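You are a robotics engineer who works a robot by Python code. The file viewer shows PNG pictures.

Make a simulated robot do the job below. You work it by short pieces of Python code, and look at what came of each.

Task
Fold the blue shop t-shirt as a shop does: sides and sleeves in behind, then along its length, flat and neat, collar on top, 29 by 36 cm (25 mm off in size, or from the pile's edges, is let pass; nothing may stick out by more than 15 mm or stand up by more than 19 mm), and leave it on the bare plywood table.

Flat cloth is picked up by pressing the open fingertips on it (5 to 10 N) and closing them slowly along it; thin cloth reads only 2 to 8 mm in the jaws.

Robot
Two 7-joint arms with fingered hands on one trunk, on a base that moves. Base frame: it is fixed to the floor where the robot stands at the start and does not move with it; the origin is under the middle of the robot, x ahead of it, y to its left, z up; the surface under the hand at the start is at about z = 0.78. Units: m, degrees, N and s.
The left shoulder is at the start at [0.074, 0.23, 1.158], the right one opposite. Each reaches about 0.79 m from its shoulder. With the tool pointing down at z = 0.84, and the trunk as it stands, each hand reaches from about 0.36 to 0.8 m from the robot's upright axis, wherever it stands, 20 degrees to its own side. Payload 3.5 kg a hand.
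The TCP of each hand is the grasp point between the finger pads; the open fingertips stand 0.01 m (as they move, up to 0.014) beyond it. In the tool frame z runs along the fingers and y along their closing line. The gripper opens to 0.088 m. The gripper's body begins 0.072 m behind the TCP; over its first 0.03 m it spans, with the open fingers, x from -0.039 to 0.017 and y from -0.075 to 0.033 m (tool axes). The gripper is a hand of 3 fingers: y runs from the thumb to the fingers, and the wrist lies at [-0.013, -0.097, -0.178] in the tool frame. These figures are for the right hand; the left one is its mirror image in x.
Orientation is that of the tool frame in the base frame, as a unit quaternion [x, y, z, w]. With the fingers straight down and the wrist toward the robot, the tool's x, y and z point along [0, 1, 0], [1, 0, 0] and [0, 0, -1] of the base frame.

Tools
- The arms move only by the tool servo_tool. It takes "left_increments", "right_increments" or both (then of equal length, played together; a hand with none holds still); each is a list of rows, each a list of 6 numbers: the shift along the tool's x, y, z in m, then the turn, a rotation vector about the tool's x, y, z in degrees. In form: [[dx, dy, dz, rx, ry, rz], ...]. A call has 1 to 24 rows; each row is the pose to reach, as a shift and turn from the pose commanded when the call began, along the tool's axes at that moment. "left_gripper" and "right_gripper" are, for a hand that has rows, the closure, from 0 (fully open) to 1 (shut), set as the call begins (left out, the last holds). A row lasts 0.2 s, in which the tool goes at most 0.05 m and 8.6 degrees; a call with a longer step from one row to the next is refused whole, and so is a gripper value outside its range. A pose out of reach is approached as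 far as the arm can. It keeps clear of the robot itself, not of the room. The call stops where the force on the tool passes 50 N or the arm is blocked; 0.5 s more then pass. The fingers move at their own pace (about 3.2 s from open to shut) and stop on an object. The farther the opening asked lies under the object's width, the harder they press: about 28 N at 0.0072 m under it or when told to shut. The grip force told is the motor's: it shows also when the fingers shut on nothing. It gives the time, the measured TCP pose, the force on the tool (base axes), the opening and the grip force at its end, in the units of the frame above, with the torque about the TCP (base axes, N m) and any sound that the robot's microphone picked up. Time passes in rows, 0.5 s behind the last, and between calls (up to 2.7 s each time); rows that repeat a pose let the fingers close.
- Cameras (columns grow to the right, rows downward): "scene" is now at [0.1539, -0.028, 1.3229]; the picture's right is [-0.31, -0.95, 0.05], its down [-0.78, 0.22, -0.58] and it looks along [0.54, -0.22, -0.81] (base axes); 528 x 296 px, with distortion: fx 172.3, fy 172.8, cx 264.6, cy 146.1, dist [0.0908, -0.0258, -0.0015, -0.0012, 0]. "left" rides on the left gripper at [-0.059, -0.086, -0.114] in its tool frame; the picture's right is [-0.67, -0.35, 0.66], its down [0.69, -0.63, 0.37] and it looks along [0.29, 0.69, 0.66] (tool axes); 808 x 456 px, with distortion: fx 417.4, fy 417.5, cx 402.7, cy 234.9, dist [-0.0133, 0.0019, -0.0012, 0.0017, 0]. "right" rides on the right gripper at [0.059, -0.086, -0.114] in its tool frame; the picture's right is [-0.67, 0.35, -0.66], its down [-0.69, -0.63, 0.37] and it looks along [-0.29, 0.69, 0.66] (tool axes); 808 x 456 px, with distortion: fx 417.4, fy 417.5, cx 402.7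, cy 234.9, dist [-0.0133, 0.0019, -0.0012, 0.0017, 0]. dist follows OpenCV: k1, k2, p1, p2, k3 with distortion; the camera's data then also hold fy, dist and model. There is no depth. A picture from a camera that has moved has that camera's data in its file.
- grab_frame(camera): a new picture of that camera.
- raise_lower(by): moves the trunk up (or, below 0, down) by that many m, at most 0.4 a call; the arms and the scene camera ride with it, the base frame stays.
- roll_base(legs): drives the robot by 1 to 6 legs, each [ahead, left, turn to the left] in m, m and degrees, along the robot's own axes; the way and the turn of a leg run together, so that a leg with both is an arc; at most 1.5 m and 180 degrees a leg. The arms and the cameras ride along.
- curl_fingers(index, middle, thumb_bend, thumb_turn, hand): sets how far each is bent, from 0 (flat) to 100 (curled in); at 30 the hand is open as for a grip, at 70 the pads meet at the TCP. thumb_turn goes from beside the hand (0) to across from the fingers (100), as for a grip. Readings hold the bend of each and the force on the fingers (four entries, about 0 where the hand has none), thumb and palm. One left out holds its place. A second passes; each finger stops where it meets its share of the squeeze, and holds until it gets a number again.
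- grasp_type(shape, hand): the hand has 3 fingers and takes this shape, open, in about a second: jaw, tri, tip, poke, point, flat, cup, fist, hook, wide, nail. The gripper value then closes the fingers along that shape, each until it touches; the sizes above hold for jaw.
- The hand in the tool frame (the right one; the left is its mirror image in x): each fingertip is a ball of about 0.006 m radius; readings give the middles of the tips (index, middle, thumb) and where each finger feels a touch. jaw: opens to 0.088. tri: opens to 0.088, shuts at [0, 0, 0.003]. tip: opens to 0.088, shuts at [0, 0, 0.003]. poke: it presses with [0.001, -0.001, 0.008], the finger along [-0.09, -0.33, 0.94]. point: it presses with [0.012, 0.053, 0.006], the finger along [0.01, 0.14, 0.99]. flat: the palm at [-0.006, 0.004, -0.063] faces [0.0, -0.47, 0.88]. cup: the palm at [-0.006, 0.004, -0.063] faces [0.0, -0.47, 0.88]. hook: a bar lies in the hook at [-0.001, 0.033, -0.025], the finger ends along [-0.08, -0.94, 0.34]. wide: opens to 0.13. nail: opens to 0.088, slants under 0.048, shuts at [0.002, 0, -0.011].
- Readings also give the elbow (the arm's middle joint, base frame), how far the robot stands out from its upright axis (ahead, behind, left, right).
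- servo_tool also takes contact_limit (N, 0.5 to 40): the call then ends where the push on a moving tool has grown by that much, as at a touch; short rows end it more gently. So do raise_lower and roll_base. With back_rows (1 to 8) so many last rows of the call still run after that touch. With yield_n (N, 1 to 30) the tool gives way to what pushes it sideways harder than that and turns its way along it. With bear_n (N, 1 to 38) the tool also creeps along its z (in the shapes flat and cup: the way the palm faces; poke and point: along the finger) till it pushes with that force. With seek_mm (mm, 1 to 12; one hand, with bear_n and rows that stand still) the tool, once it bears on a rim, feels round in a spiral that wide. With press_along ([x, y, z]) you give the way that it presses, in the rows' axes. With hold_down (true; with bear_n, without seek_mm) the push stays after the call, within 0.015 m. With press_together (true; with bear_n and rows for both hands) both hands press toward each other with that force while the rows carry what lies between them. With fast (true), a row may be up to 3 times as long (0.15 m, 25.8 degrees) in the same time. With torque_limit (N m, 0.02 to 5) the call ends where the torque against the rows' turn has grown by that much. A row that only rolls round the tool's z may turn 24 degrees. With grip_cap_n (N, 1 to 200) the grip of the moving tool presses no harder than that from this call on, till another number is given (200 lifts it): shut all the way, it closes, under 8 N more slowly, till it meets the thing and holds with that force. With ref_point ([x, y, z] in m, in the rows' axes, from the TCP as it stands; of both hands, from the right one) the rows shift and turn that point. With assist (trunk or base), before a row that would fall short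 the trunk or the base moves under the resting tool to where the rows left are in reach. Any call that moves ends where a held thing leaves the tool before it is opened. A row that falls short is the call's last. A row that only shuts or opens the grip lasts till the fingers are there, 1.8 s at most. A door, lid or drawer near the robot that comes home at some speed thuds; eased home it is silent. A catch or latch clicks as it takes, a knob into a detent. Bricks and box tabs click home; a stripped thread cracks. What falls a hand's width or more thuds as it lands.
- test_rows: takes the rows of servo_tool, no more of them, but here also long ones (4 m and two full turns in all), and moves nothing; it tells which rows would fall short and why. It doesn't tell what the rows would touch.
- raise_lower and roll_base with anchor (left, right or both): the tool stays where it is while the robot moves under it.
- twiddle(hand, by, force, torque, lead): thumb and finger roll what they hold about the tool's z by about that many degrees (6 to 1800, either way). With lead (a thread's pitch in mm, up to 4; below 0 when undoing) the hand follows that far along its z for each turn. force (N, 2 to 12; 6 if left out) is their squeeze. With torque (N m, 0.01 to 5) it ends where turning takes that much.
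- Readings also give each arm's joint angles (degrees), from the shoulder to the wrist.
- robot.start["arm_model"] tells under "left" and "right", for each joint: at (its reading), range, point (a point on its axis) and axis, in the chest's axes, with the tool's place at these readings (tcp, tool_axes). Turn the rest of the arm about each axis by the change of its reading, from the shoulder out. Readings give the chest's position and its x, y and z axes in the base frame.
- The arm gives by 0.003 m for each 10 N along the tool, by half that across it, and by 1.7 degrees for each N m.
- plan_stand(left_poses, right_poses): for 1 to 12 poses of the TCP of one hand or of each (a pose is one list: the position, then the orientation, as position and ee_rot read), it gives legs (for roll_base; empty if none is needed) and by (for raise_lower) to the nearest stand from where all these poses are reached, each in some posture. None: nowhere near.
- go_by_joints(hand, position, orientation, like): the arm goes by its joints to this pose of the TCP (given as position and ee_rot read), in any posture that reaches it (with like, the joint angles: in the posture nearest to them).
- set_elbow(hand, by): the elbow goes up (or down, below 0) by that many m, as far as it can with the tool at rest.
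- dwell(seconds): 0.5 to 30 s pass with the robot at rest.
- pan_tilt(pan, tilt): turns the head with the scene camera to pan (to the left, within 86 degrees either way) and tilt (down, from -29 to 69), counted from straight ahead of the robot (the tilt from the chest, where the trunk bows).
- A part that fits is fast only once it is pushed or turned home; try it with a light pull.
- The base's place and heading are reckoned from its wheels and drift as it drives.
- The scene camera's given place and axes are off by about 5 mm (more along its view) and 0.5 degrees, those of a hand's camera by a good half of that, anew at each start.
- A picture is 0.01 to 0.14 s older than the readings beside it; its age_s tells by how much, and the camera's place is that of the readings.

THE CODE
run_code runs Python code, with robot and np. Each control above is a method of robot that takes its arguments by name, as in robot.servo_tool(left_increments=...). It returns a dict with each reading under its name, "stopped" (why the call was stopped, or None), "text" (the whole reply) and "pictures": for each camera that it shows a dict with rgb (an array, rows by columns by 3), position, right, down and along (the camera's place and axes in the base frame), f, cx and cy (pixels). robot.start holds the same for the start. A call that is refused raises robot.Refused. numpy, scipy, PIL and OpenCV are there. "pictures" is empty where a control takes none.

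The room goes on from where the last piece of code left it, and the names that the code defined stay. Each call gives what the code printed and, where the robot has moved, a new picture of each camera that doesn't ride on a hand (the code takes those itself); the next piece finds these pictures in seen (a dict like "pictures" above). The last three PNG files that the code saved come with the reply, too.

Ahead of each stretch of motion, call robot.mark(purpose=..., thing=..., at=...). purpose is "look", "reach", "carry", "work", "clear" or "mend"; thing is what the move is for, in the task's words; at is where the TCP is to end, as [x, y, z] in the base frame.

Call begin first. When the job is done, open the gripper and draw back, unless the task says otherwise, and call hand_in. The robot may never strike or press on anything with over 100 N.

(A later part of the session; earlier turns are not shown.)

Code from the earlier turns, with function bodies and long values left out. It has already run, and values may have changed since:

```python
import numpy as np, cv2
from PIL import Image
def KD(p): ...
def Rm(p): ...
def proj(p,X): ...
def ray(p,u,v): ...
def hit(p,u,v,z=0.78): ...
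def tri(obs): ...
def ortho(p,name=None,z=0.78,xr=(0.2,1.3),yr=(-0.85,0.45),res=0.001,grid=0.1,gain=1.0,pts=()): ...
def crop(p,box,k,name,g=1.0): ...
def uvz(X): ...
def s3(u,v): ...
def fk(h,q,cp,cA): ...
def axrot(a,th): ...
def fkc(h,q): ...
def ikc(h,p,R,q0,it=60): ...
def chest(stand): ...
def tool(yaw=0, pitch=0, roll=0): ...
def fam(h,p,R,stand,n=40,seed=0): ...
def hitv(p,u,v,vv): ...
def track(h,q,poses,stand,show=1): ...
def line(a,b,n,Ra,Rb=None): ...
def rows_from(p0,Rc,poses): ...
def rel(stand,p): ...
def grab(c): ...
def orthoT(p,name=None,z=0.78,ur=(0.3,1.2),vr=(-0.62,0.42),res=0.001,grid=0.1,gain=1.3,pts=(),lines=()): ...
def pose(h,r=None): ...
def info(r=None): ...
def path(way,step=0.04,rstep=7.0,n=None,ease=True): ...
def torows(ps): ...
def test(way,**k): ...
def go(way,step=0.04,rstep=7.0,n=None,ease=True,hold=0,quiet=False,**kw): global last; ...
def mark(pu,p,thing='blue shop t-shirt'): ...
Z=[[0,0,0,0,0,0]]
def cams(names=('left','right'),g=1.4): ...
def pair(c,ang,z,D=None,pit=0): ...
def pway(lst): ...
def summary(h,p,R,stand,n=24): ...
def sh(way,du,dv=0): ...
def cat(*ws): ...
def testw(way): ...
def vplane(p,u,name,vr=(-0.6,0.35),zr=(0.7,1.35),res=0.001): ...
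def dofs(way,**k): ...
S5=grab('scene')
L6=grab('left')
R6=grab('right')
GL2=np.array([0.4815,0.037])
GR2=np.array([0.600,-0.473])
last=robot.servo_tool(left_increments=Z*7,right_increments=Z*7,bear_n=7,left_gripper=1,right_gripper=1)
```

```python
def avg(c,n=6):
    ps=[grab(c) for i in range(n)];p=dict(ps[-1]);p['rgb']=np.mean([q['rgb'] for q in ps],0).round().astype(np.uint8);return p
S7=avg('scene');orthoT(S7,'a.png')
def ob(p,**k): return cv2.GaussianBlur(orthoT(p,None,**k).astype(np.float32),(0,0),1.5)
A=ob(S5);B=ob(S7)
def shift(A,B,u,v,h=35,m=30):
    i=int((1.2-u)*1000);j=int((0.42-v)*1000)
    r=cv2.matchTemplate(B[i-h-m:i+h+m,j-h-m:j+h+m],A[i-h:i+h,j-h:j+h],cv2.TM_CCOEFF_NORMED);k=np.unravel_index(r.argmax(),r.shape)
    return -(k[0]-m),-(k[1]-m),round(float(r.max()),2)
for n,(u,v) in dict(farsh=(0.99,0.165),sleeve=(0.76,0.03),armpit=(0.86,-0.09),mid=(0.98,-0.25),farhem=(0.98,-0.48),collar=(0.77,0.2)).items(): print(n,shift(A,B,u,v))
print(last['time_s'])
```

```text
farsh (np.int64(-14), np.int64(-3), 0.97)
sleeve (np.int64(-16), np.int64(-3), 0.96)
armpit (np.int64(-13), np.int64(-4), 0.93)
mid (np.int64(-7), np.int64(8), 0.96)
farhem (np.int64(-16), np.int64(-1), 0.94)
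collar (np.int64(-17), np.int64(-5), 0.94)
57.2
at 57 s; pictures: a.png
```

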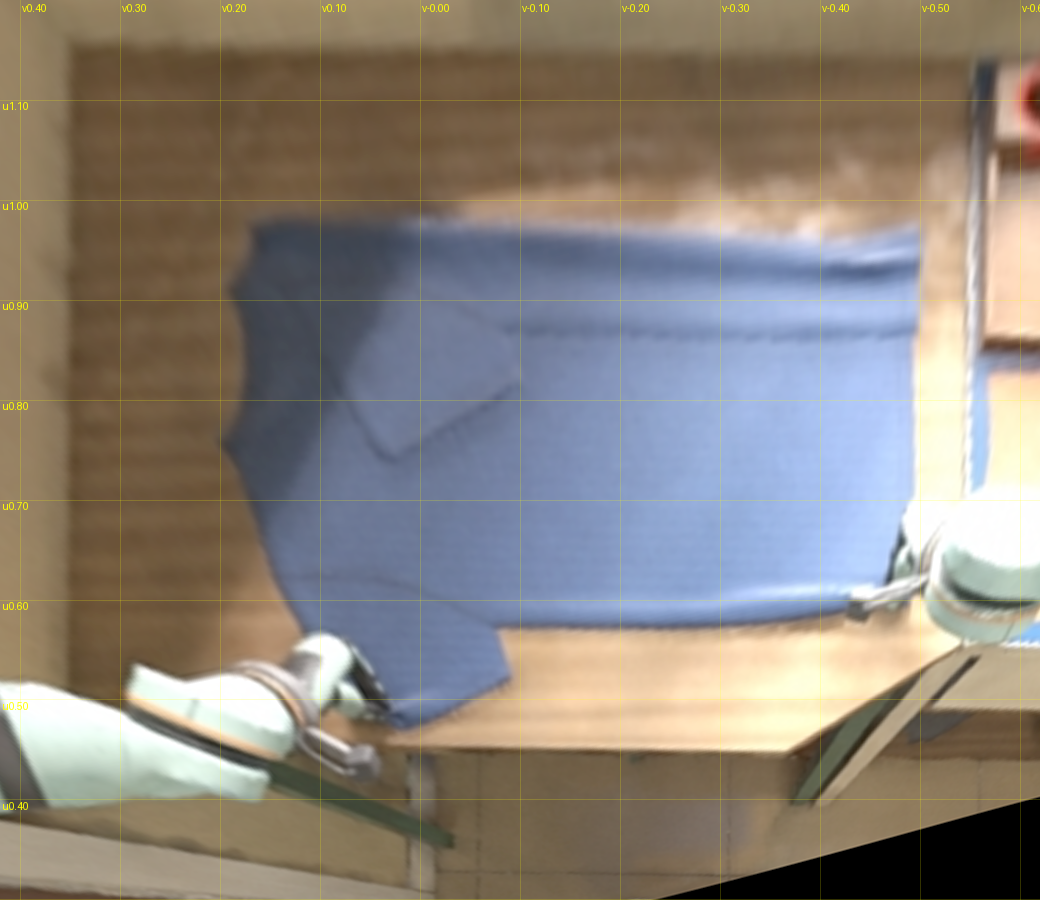

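```python
pL,_=pose('left');pR,_=pose('right')
eL=np.array([0.842,0.036,0.803]);eR=np.array([0.697,-0.474,0.799])
def arc(a,b,H,th):
    f=(1-np.cos(np.radians(th)))/2;p=a+(b-a)*f;p[2]+=H*np.sin(np.radians(th));return p
ths=[20,45,70,95,120,145,160]
way={'left':[(arc(pL,eL,0.15,t),tool(0,15*t/180)) for t in ths],'right':[(arc(pR,eR,0.045,t),tool(-4+4*t/180)) for t in ths]}
testw(cat(way,{'left':[(eL,tool(0,15))],'right':[(eR,tool())]}))
mark('work',eL)
dofs(way,step=0.03)
c8=cams();S8=avg('scene');orthoT(S8,'c.png')
```

```text
every row is in reach
t 61.4 stopped None base [ 0.092 -0.303] -0.4 chest z 1.1317
left [0.8335 0.0378 0.8516] ypr [ 0.  13.2 -0.2] F [ 0.7 -1.3  0.9] w 0.0 gf 27.7 [0.1, 0.0, 0.0, 0.1, 0.1, 0.0] el [0.44  0.081 1.135] q [  90.   54. -110.   54.   80.  -16.   53.]
right [ 0.6942 -0.4735  0.8113] ypr [-0.7 -0.2 -0. ] F [-1.1 -0.6  2.3] w 0.0 gf 28.3 [0.1, 0.1, 0.0, 0.0, 0.0, 0.1] el [ 0.451 -0.654  1.177] q [ 101.   48. -117.   92. -144.   46.  -95.]
at 62 s; pictures: scene, a.png, b.png, c.png
```

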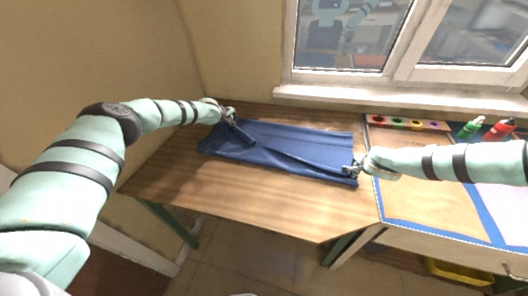

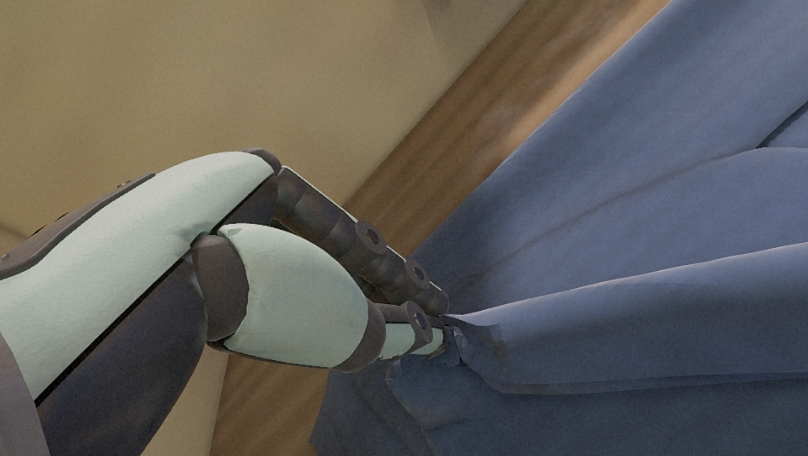

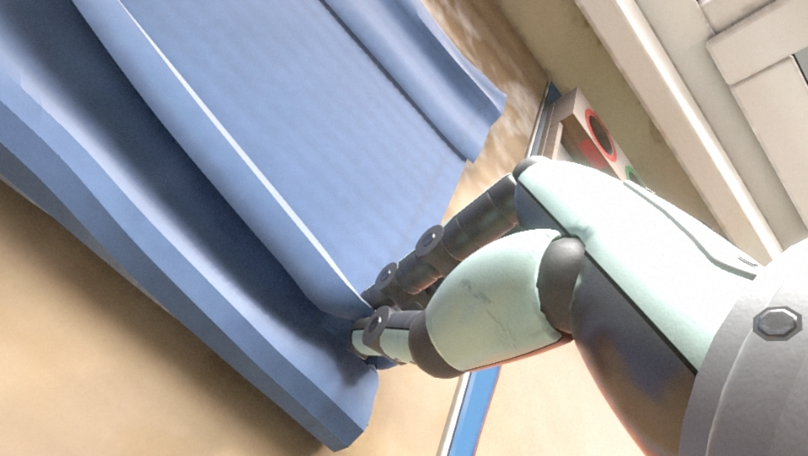

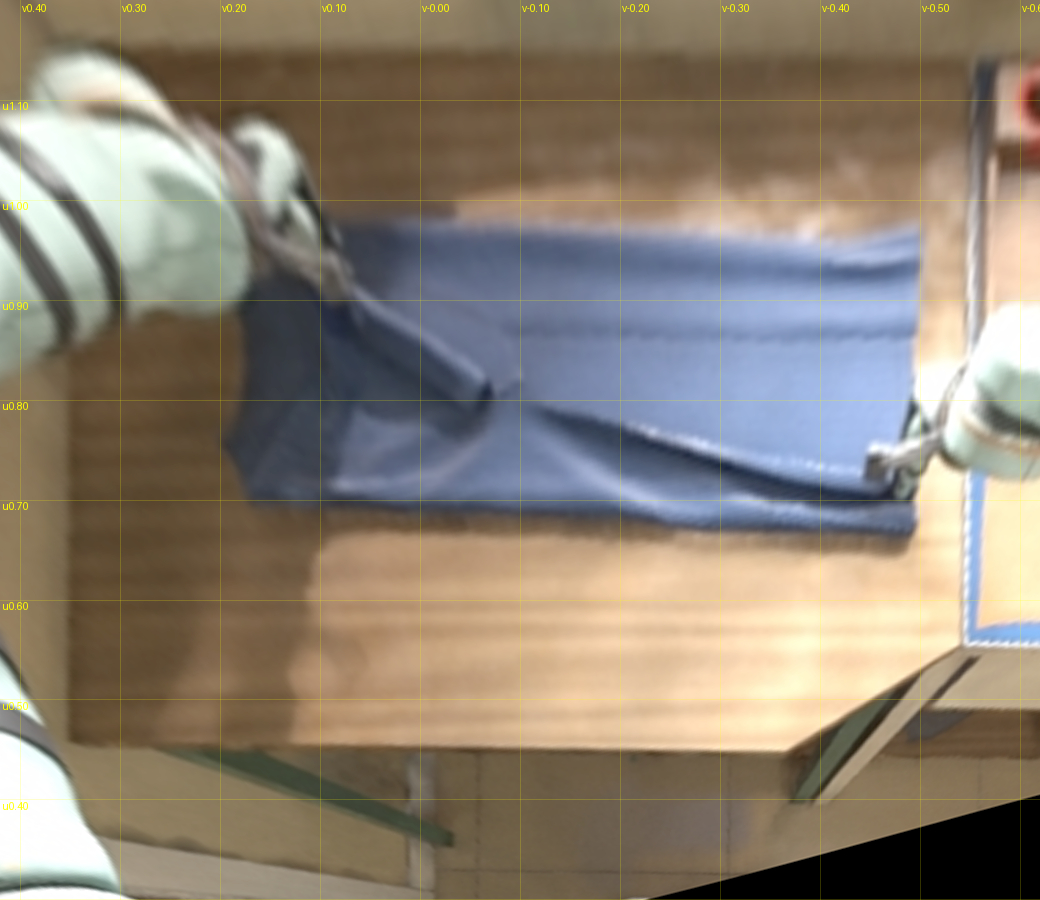

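```python
eL=np.array([0.848,0.036,0.808]);eR=np.array([0.703,-0.475,0.803])
mark('work',eL)
dofs({'left':[(eL,tool(0,15))],'right':[(eR,tool(0,-10))]},step=0.015,rstep=4)
mark('clear',eL+[0,0,0.05])
last=robot.servo_tool(left_increments=Z*5,right_increments=Z*5,left_gripper=0.55,right_gripper=0.55);info()
c8=cams();S8=avg('scene');orthoT(S8,'c.png')
```

```text
t 63.9 stopped None base [ 0.092 -0.303] -0.4 chest z 1.1317
left [0.8484 0.037  0.8072] ypr [ 0.1 14.9  0.2] F [ 0.7 -1.1  3.7] w 0.0 gf 28.0 [0.0, 0.0, 0.0, 0.1, 0.0, 0.0] el [0.449 0.052 1.088] q [  83.   45. -107.   40.   88.  -11.   39.]
right [ 0.704  -0.4755  0.8021] ypr [ 0.3 -9.7 -0.2] F [ 0.5 -0.   1.3] w 0.0 gf 27.8 [0.0, 0.1, 0.1, 0.1, 0.0, 0.1] el [ 0.458 -0.634  1.171] q [ 101.   44. -118.   80. -116.   42. -119.]
t 66.1 stopped None base [ 0.092 -0.303] -0.4 chest z 1.1317
left [0.8486 0.0369 0.8071] ypr [ 0.1 14.9  0.2] F [ 0.8 -0.8  3.3] w 0.0396 gf 0.2 [0.0, 0.1, 0.0, 0.0, 0.0, 0.0] el [0.449 0.052 1.088] q [  83.   45. -107.   40.   88.  -11.   40.]
right [ 0.7034 -0.4756  0.8026] ypr [ 0.3 -9.7 -0.2] F [ 0.5 -0.   1.2] w 0.0396 gf 0.2 [0.0, 0.0, 0.1, 0.1, 0.0, 0.1] el [ 0.458 -0.635  1.172] q [ 101.   44. -118.   80. -116.   42. -119.]
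at 66 s; pictures: scene, a.png, b.png, c.png
```

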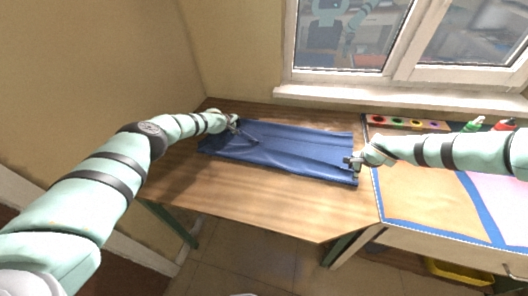

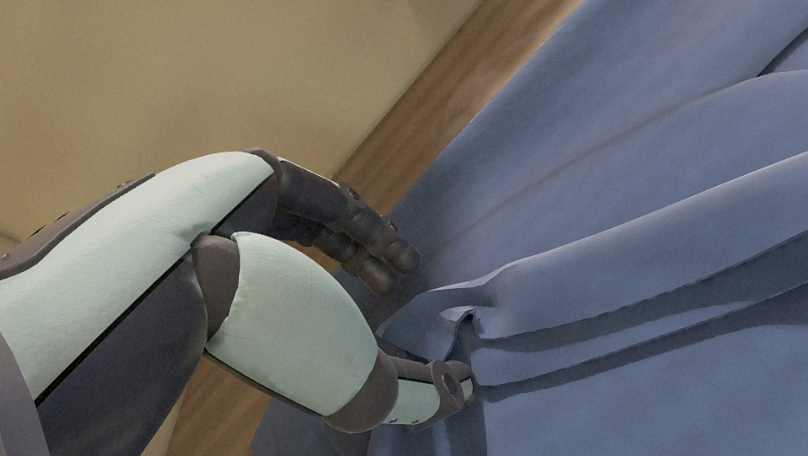

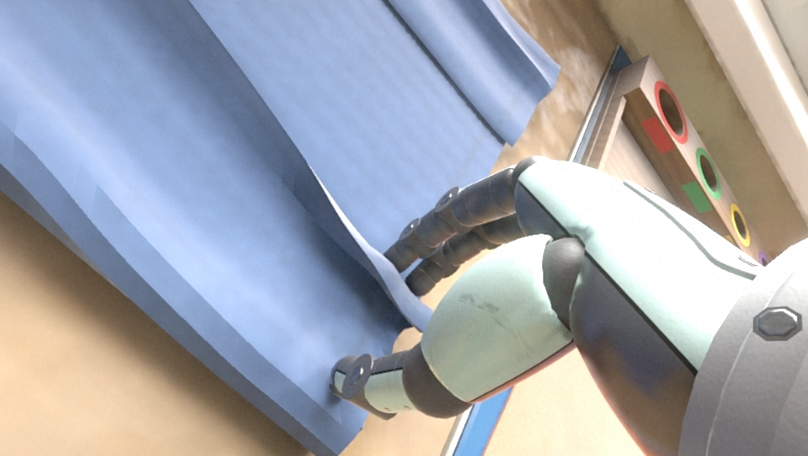

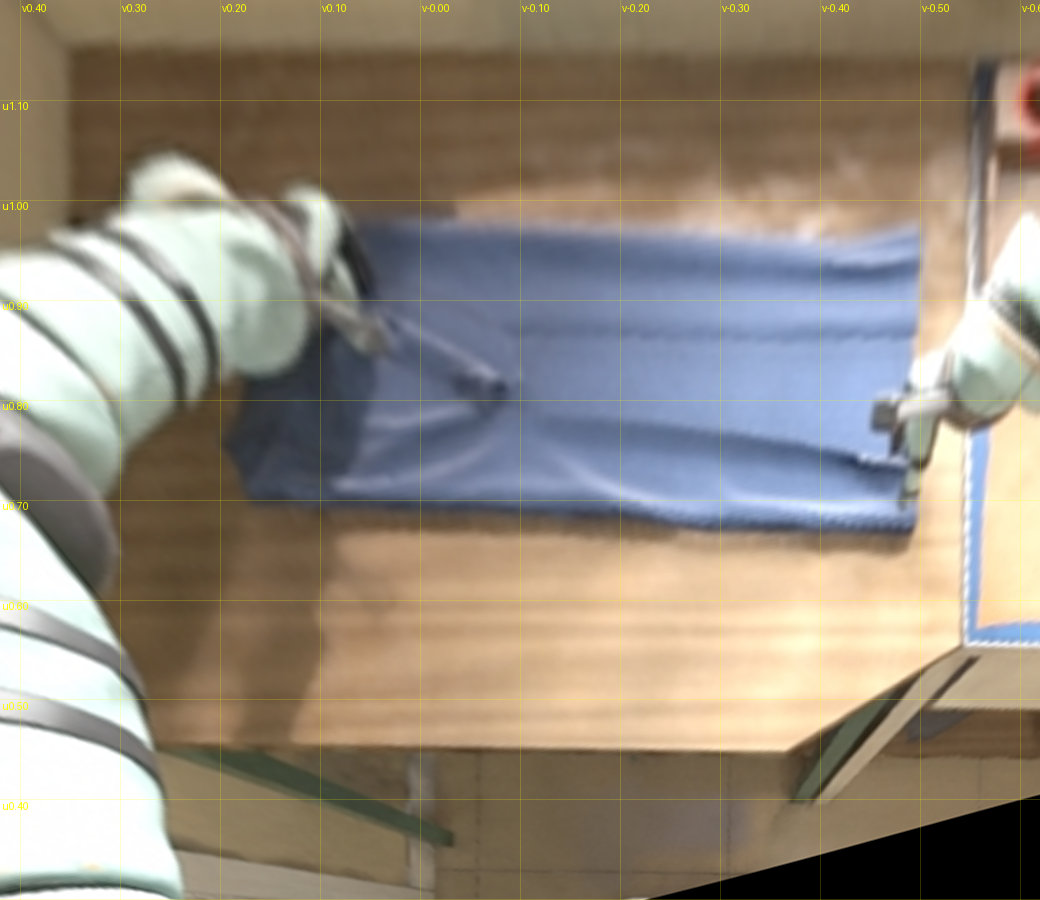

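```python
orthoT(c8['left'],'c.png',z=0.797,ur=(0.72,1.02),vr=(-0.15,0.2),res=0.0004,grid=0.02,gain=1.5)
for pit in (25,30,35):
    way={'left':[((0.872,0.025,0.813),tool(0,(15+pit)/2)),((0.897,0.01,0.824),tool(0,pit))],'right':[((0.722,-0.475,0.83),tool(0,-5)),((0.73,-0.47,0.87),tool())]}
    testw(way)
```

```text
left hand would fall short: row 2 (row 2: the arm is stretched; short by 0.006 m and 1.0 degrees; the last pose is in reach with the trunk moved by -0.1 m; with assist the robot looks for a place from which the rows are in reach)
every row is in reach
every row is in reach
at 66 s; pictures: scene, c.png
```

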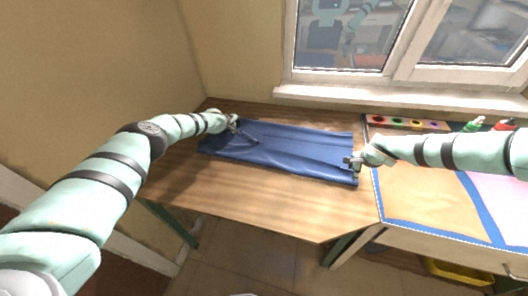

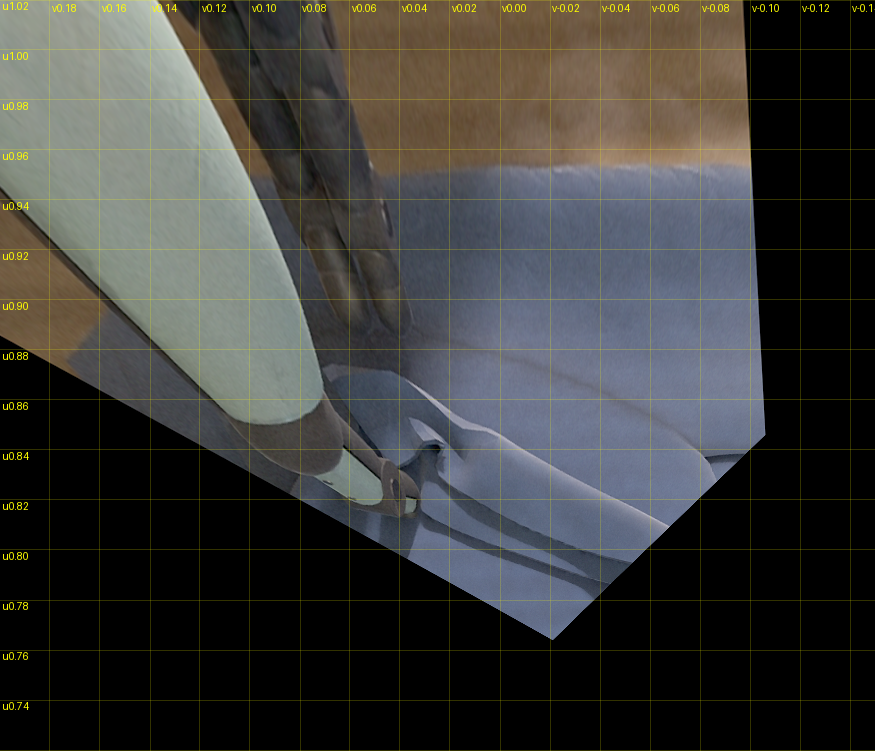

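```python
way={'left':[((0.872,0.022,0.812),tool(0,23)),((0.900,0.008,0.824),tool(0,33))],'right':[((0.722,-0.475,0.83),tool(0,-5)),((0.73,-0.47,0.87),tool())]}
mark('work',(0.90,0.008,0.824),'sleeve of the t-shirt')
dofs(way,step=0.015,rstep=4)
c9=cams();S9=avg('scene');orthoT(S9,'c.png')
```

```text
t 67.9 stopped None base [ 0.092 -0.303] -0.4 chest z 1.1309
left [0.9008 0.0076 0.824 ] ypr [-0.  33.2 -0.1] F [-1.  -0.2  0.1] w 0.0396 gf 0.1 [0.1, 0.0, 0.0, 0.0, 0.1, 0.0] el [ 0.452 -0.014  1.027] q [ 73.  29. -65.  14.  21.   2.  61.]
right [ 0.7303 -0.4707  0.8697] ypr [-0.1 -0.5 -0.2] F [-0.6 -1.  -0.1] w 0.0396 gf 0.0 [0.1, 0.1, 0.0, 0.0, 0.0, 0.0] el [ 0.45  -0.639  1.212] q [ 109.   47. -119.   86. -125.   43. -109.]
at 68 s; pictures: scene, a.png, b.png, c.png
```

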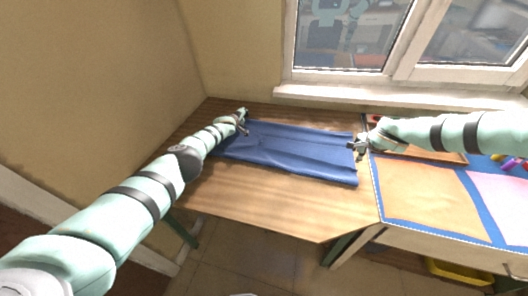

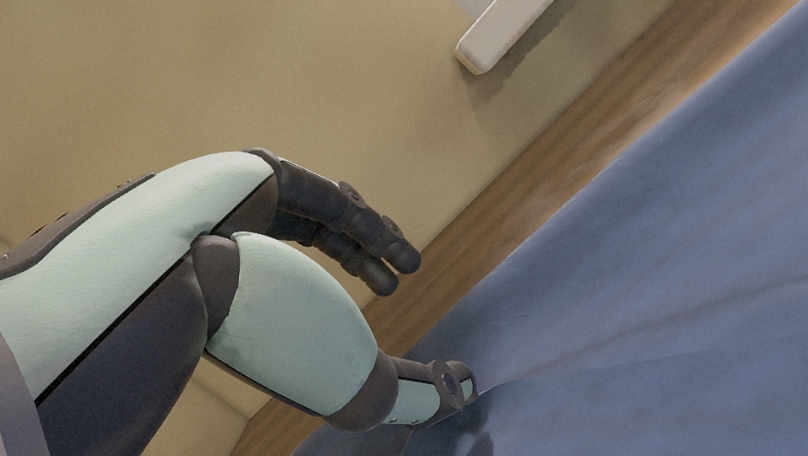

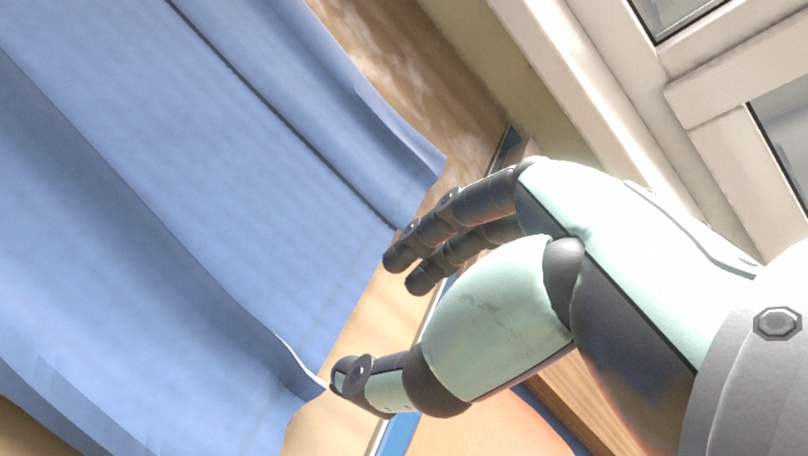

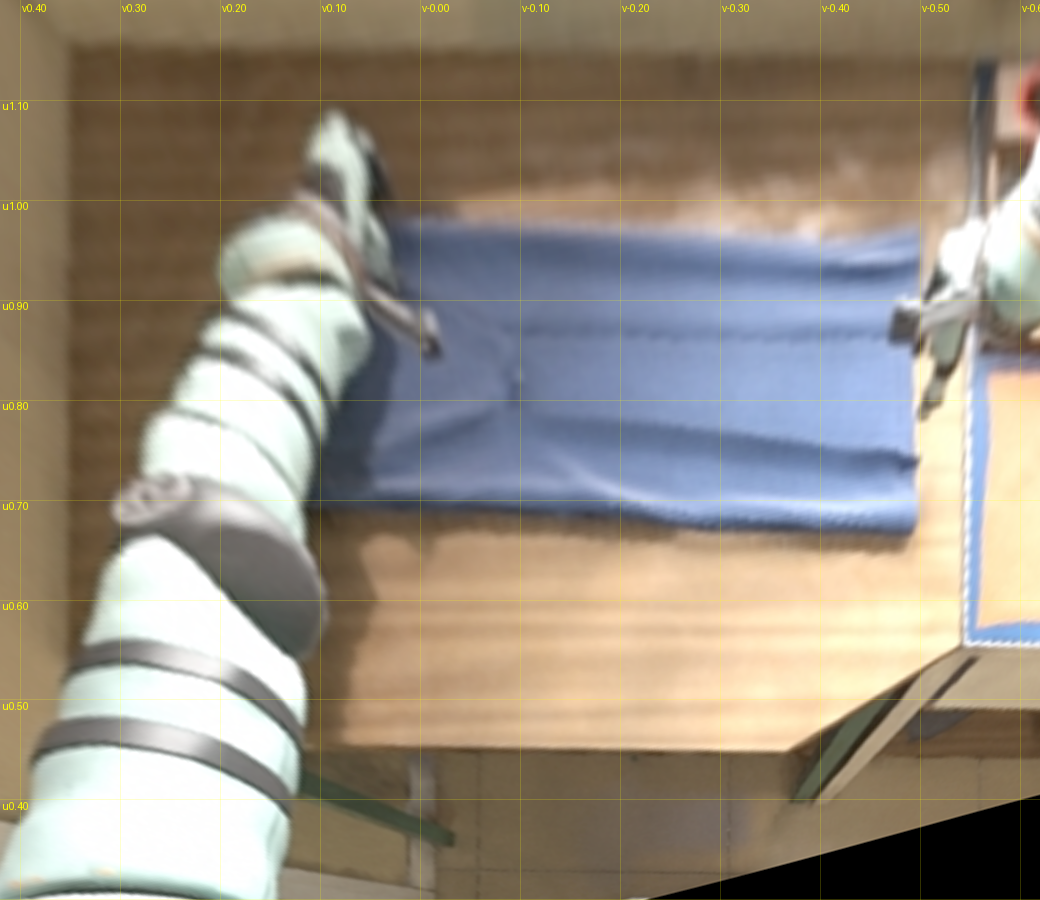

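```python
R9=avg('right',4)
crop(R9,(100,230,400,456),4,'a.png',0.9)
crop(S9,(300,120,390,195),12,'b.png',1.0)
for z in (0.79,0.80,0.81,0.82): print(z,uvz(hit(R9,327,388,z)),proj(S9,hit(R9,327,388,z)).round(1))
```

```text
0.79 [ 0.729 -0.499  0.79 ] [[358.1 170.8]]
0.8 [ 0.725 -0.495  0.8  ] [[357.8 169.9]]
0.81 [ 0.72 -0.49  0.81] [[357.5 168.9]]
0.82 [ 0.716 -0.485  0.82 ] [[357.1 167.9]]
at 68 s; pictures: a.png, b.png
```

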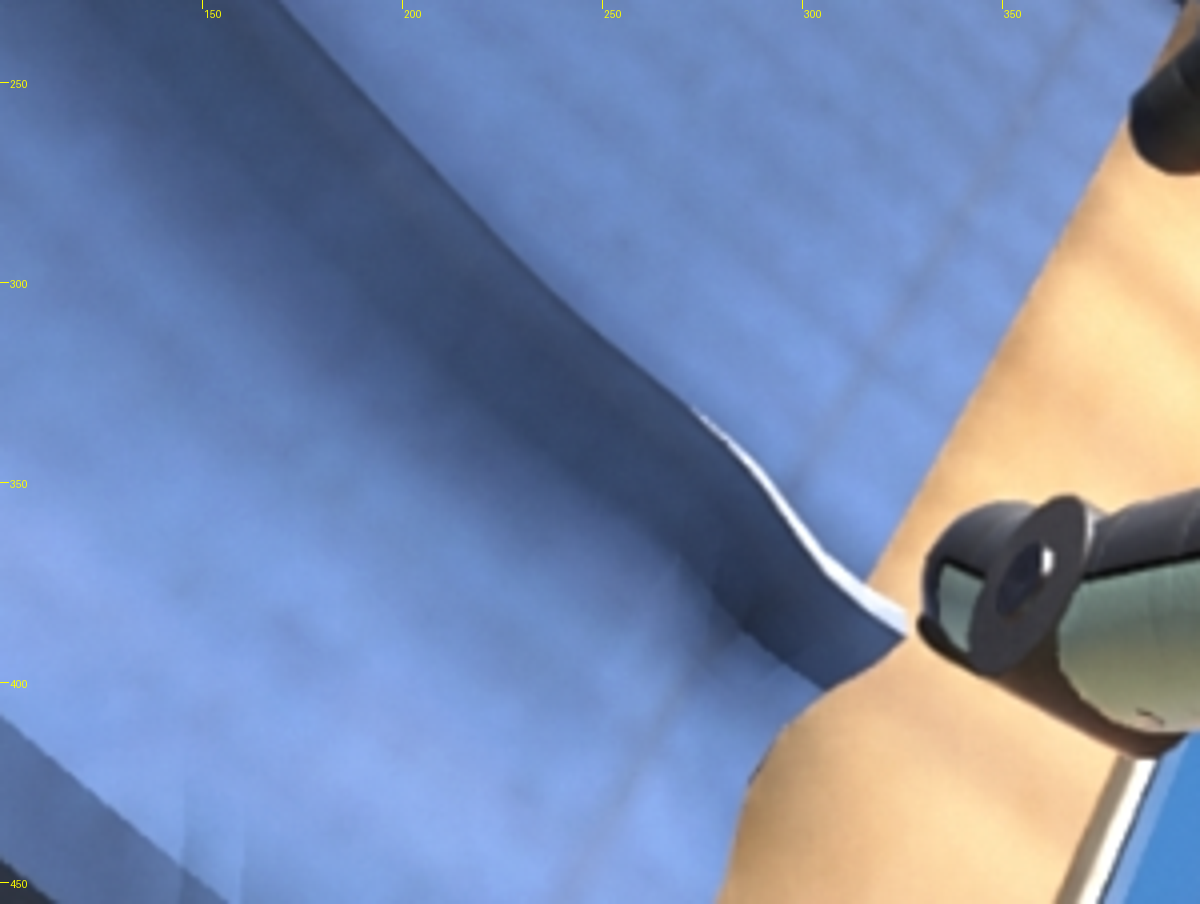

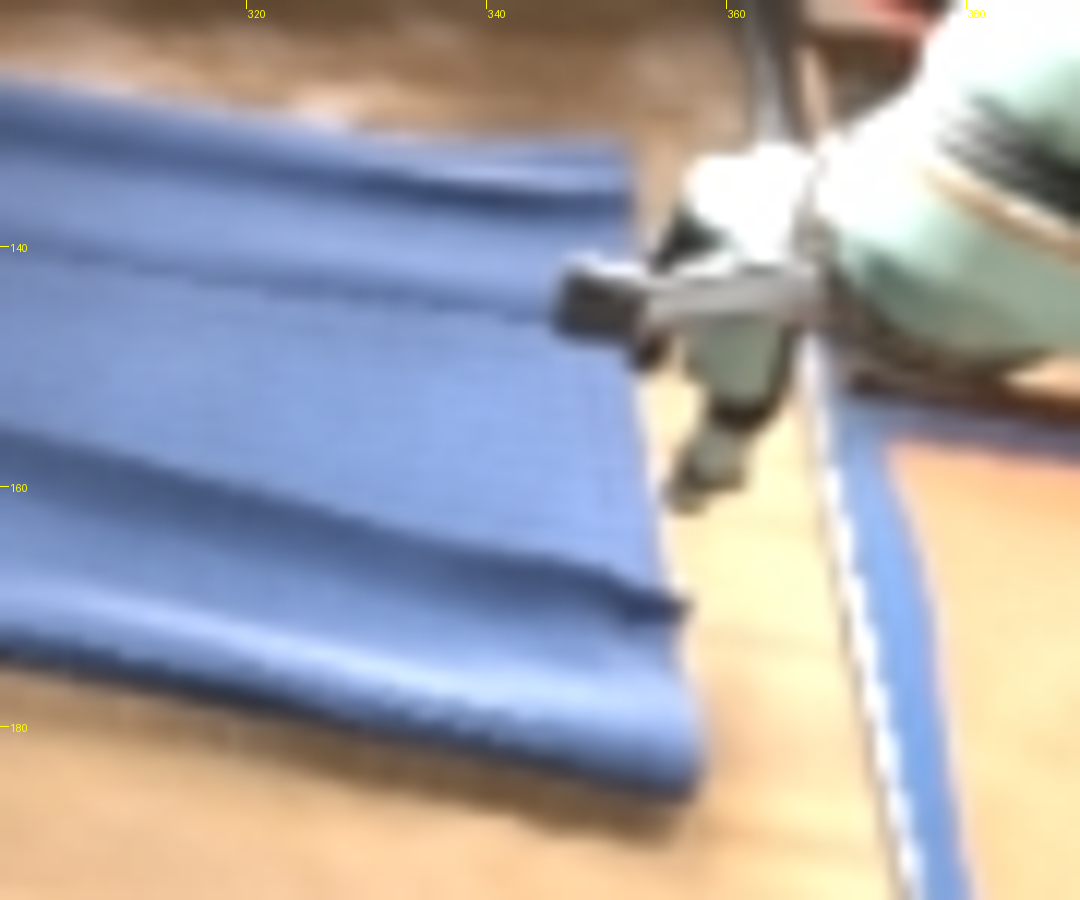

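```python
mark('work',(0.69,-0.468,0.83),'side fold of the t-shirt')
way={'left':[((0.87,0.02,0.87),tool(0,22)),((0.70,0.05,0.87),tool(0,0))],'right':[((0.705,-0.469,0.86),tool()),((0.685,-0.468,0.835),tool())]}
dofs(way,step=0.04)
c10={c:avg(c,3) for c in('left','right')};S10=avg('scene')
for c,f in zip(c10,'ab'): Image.fromarray((255*(c10[c]['rgb']/255.)**(1/1.3)).astype(np.uint8)).resize((1616,912),Image.BICUBIC).save(f+'.png')
orthoT(S10,'c.png')
```

```text
t 70.5 stopped None base [ 0.092 -0.303] -0.4 chest z 1.1314
left [0.6964 0.049  0.872 ] ypr [0.  0.1 0.1] F [ 0.8 -0.6 -0.4] w 0.0396 gf 0.1 [0.0, 0.0, 0.1, 0.0, 0.1, 0.0] el [0.355 0.174 1.163] q [ 82.  78. -90.  93.  76. -44.  63.]
right [ 0.6851 -0.4667  0.8349] ypr [0.  0.3 0.2] F [ 0.4 -0.5  0.7] w 0.0396 gf 0.0 [0.1, 0.0, 0.1, 0.0, 0.0, 0.1] el [ 0.447 -0.654  1.199] q [ 105.   49. -119.   96. -143.   47.  -94.]
at 71 s; pictures: scene, a.png, b.png, c.png
```

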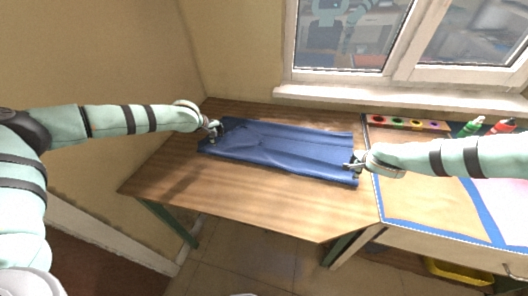

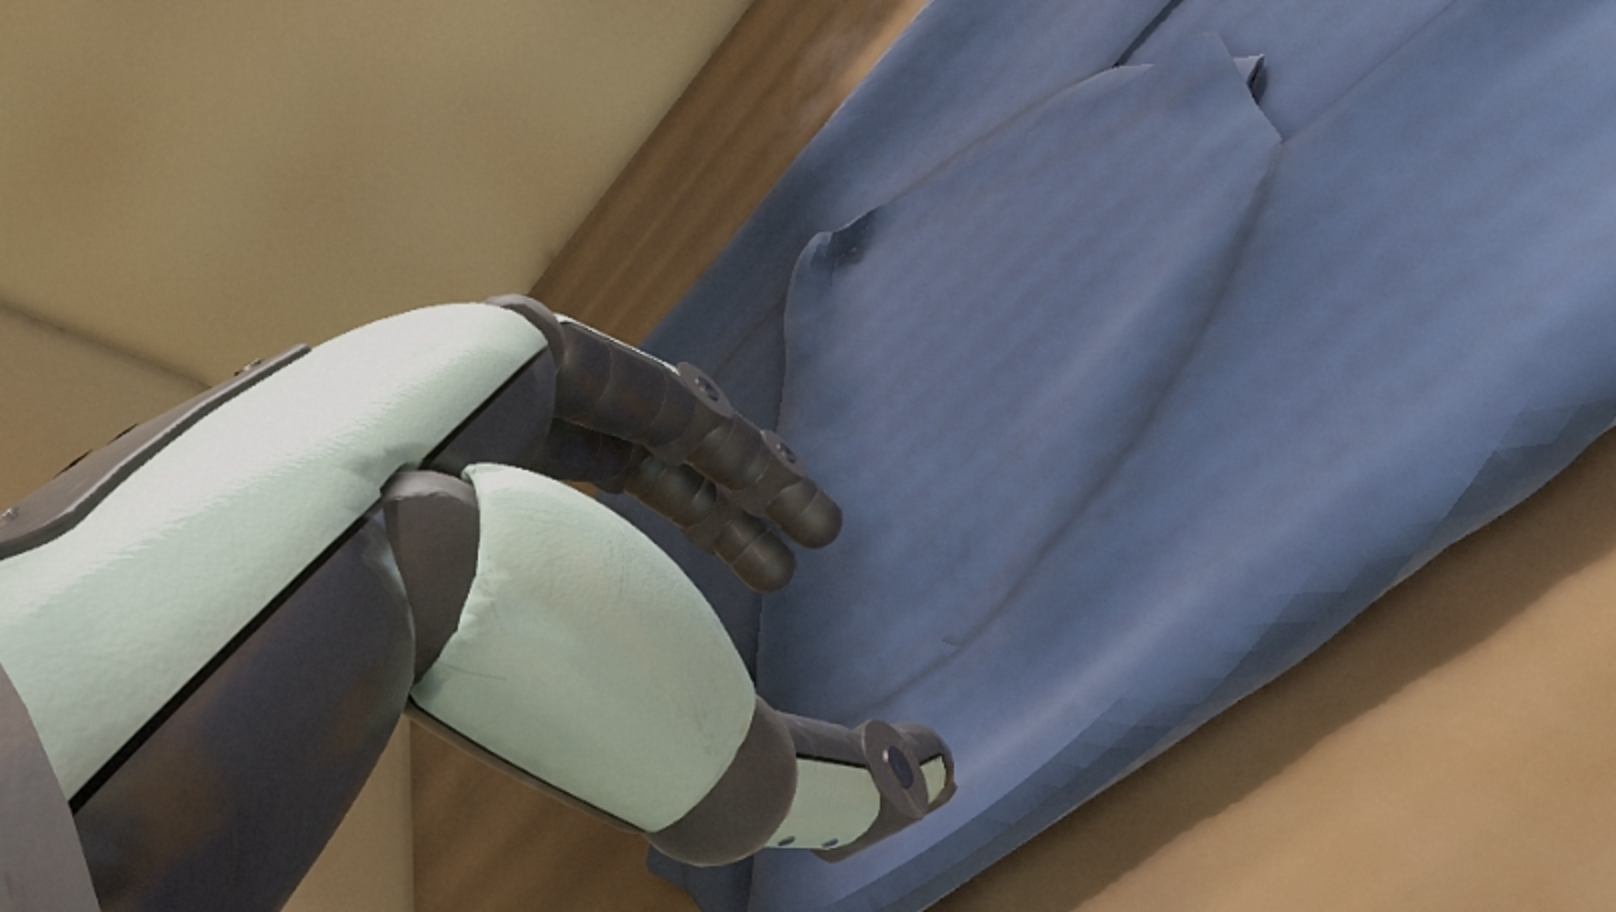

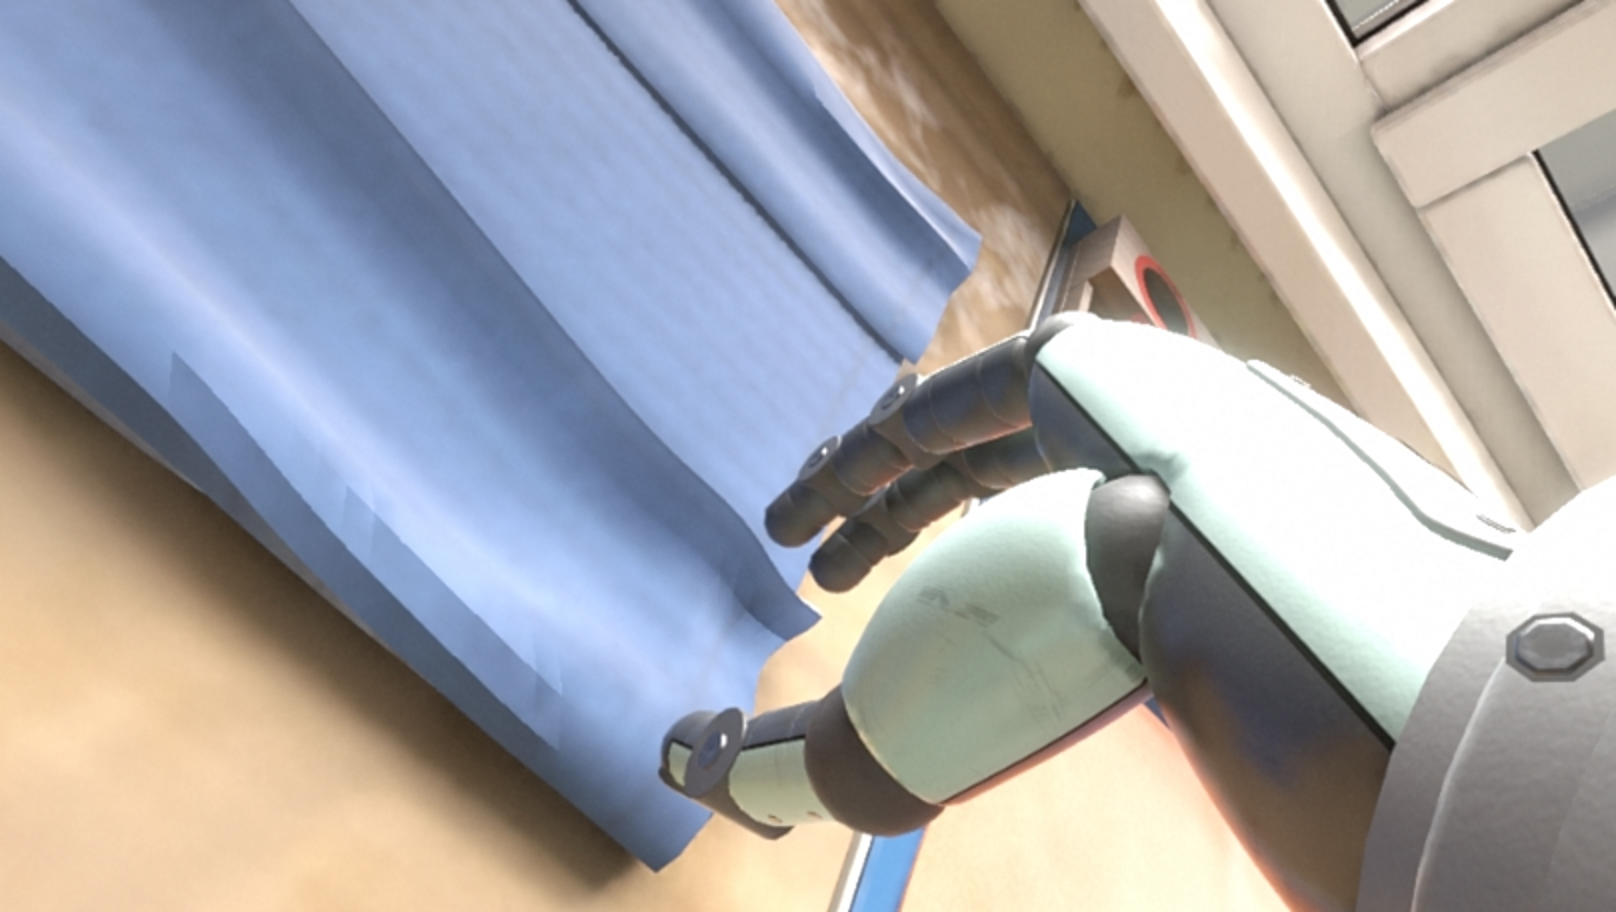

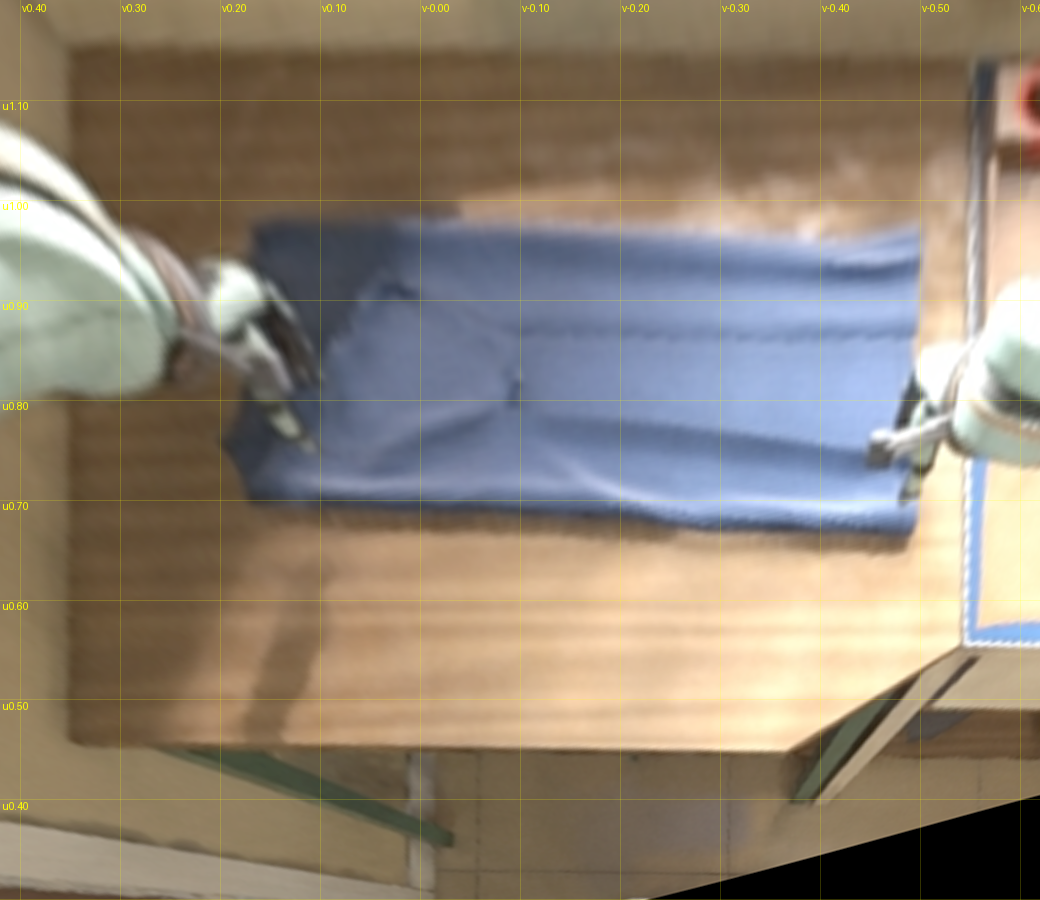

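```python
R10=c10['right']
print('seam',uvz(tri([(R9,326,388),(R10,410.5,308)])[0]),tri([(R9,326,388),(R10,410.5,308)])[1])
print('valley',uvz(tri([(R9,306,401),(R10,393.5,320)])[0]))
crop(R9,(0,300,300,456),4,'a.png',0.8);crop(R10,(40,130,340,440),4,'b.png',0.8)
orthoT(R10,'c.png',z=0.795,ur=(0.6,1.0),vr=(-0.55,-0.15),res=0.0004,grid=0.02,gain=1.0)
```

```text
seam [ 0.725 -0.495  0.798] [0.00018180905151217122, 0.00018180905151198476]
valley [ 0.716 -0.492  0.793]
at 71 s; pictures: a.png, b.png, c.png
```

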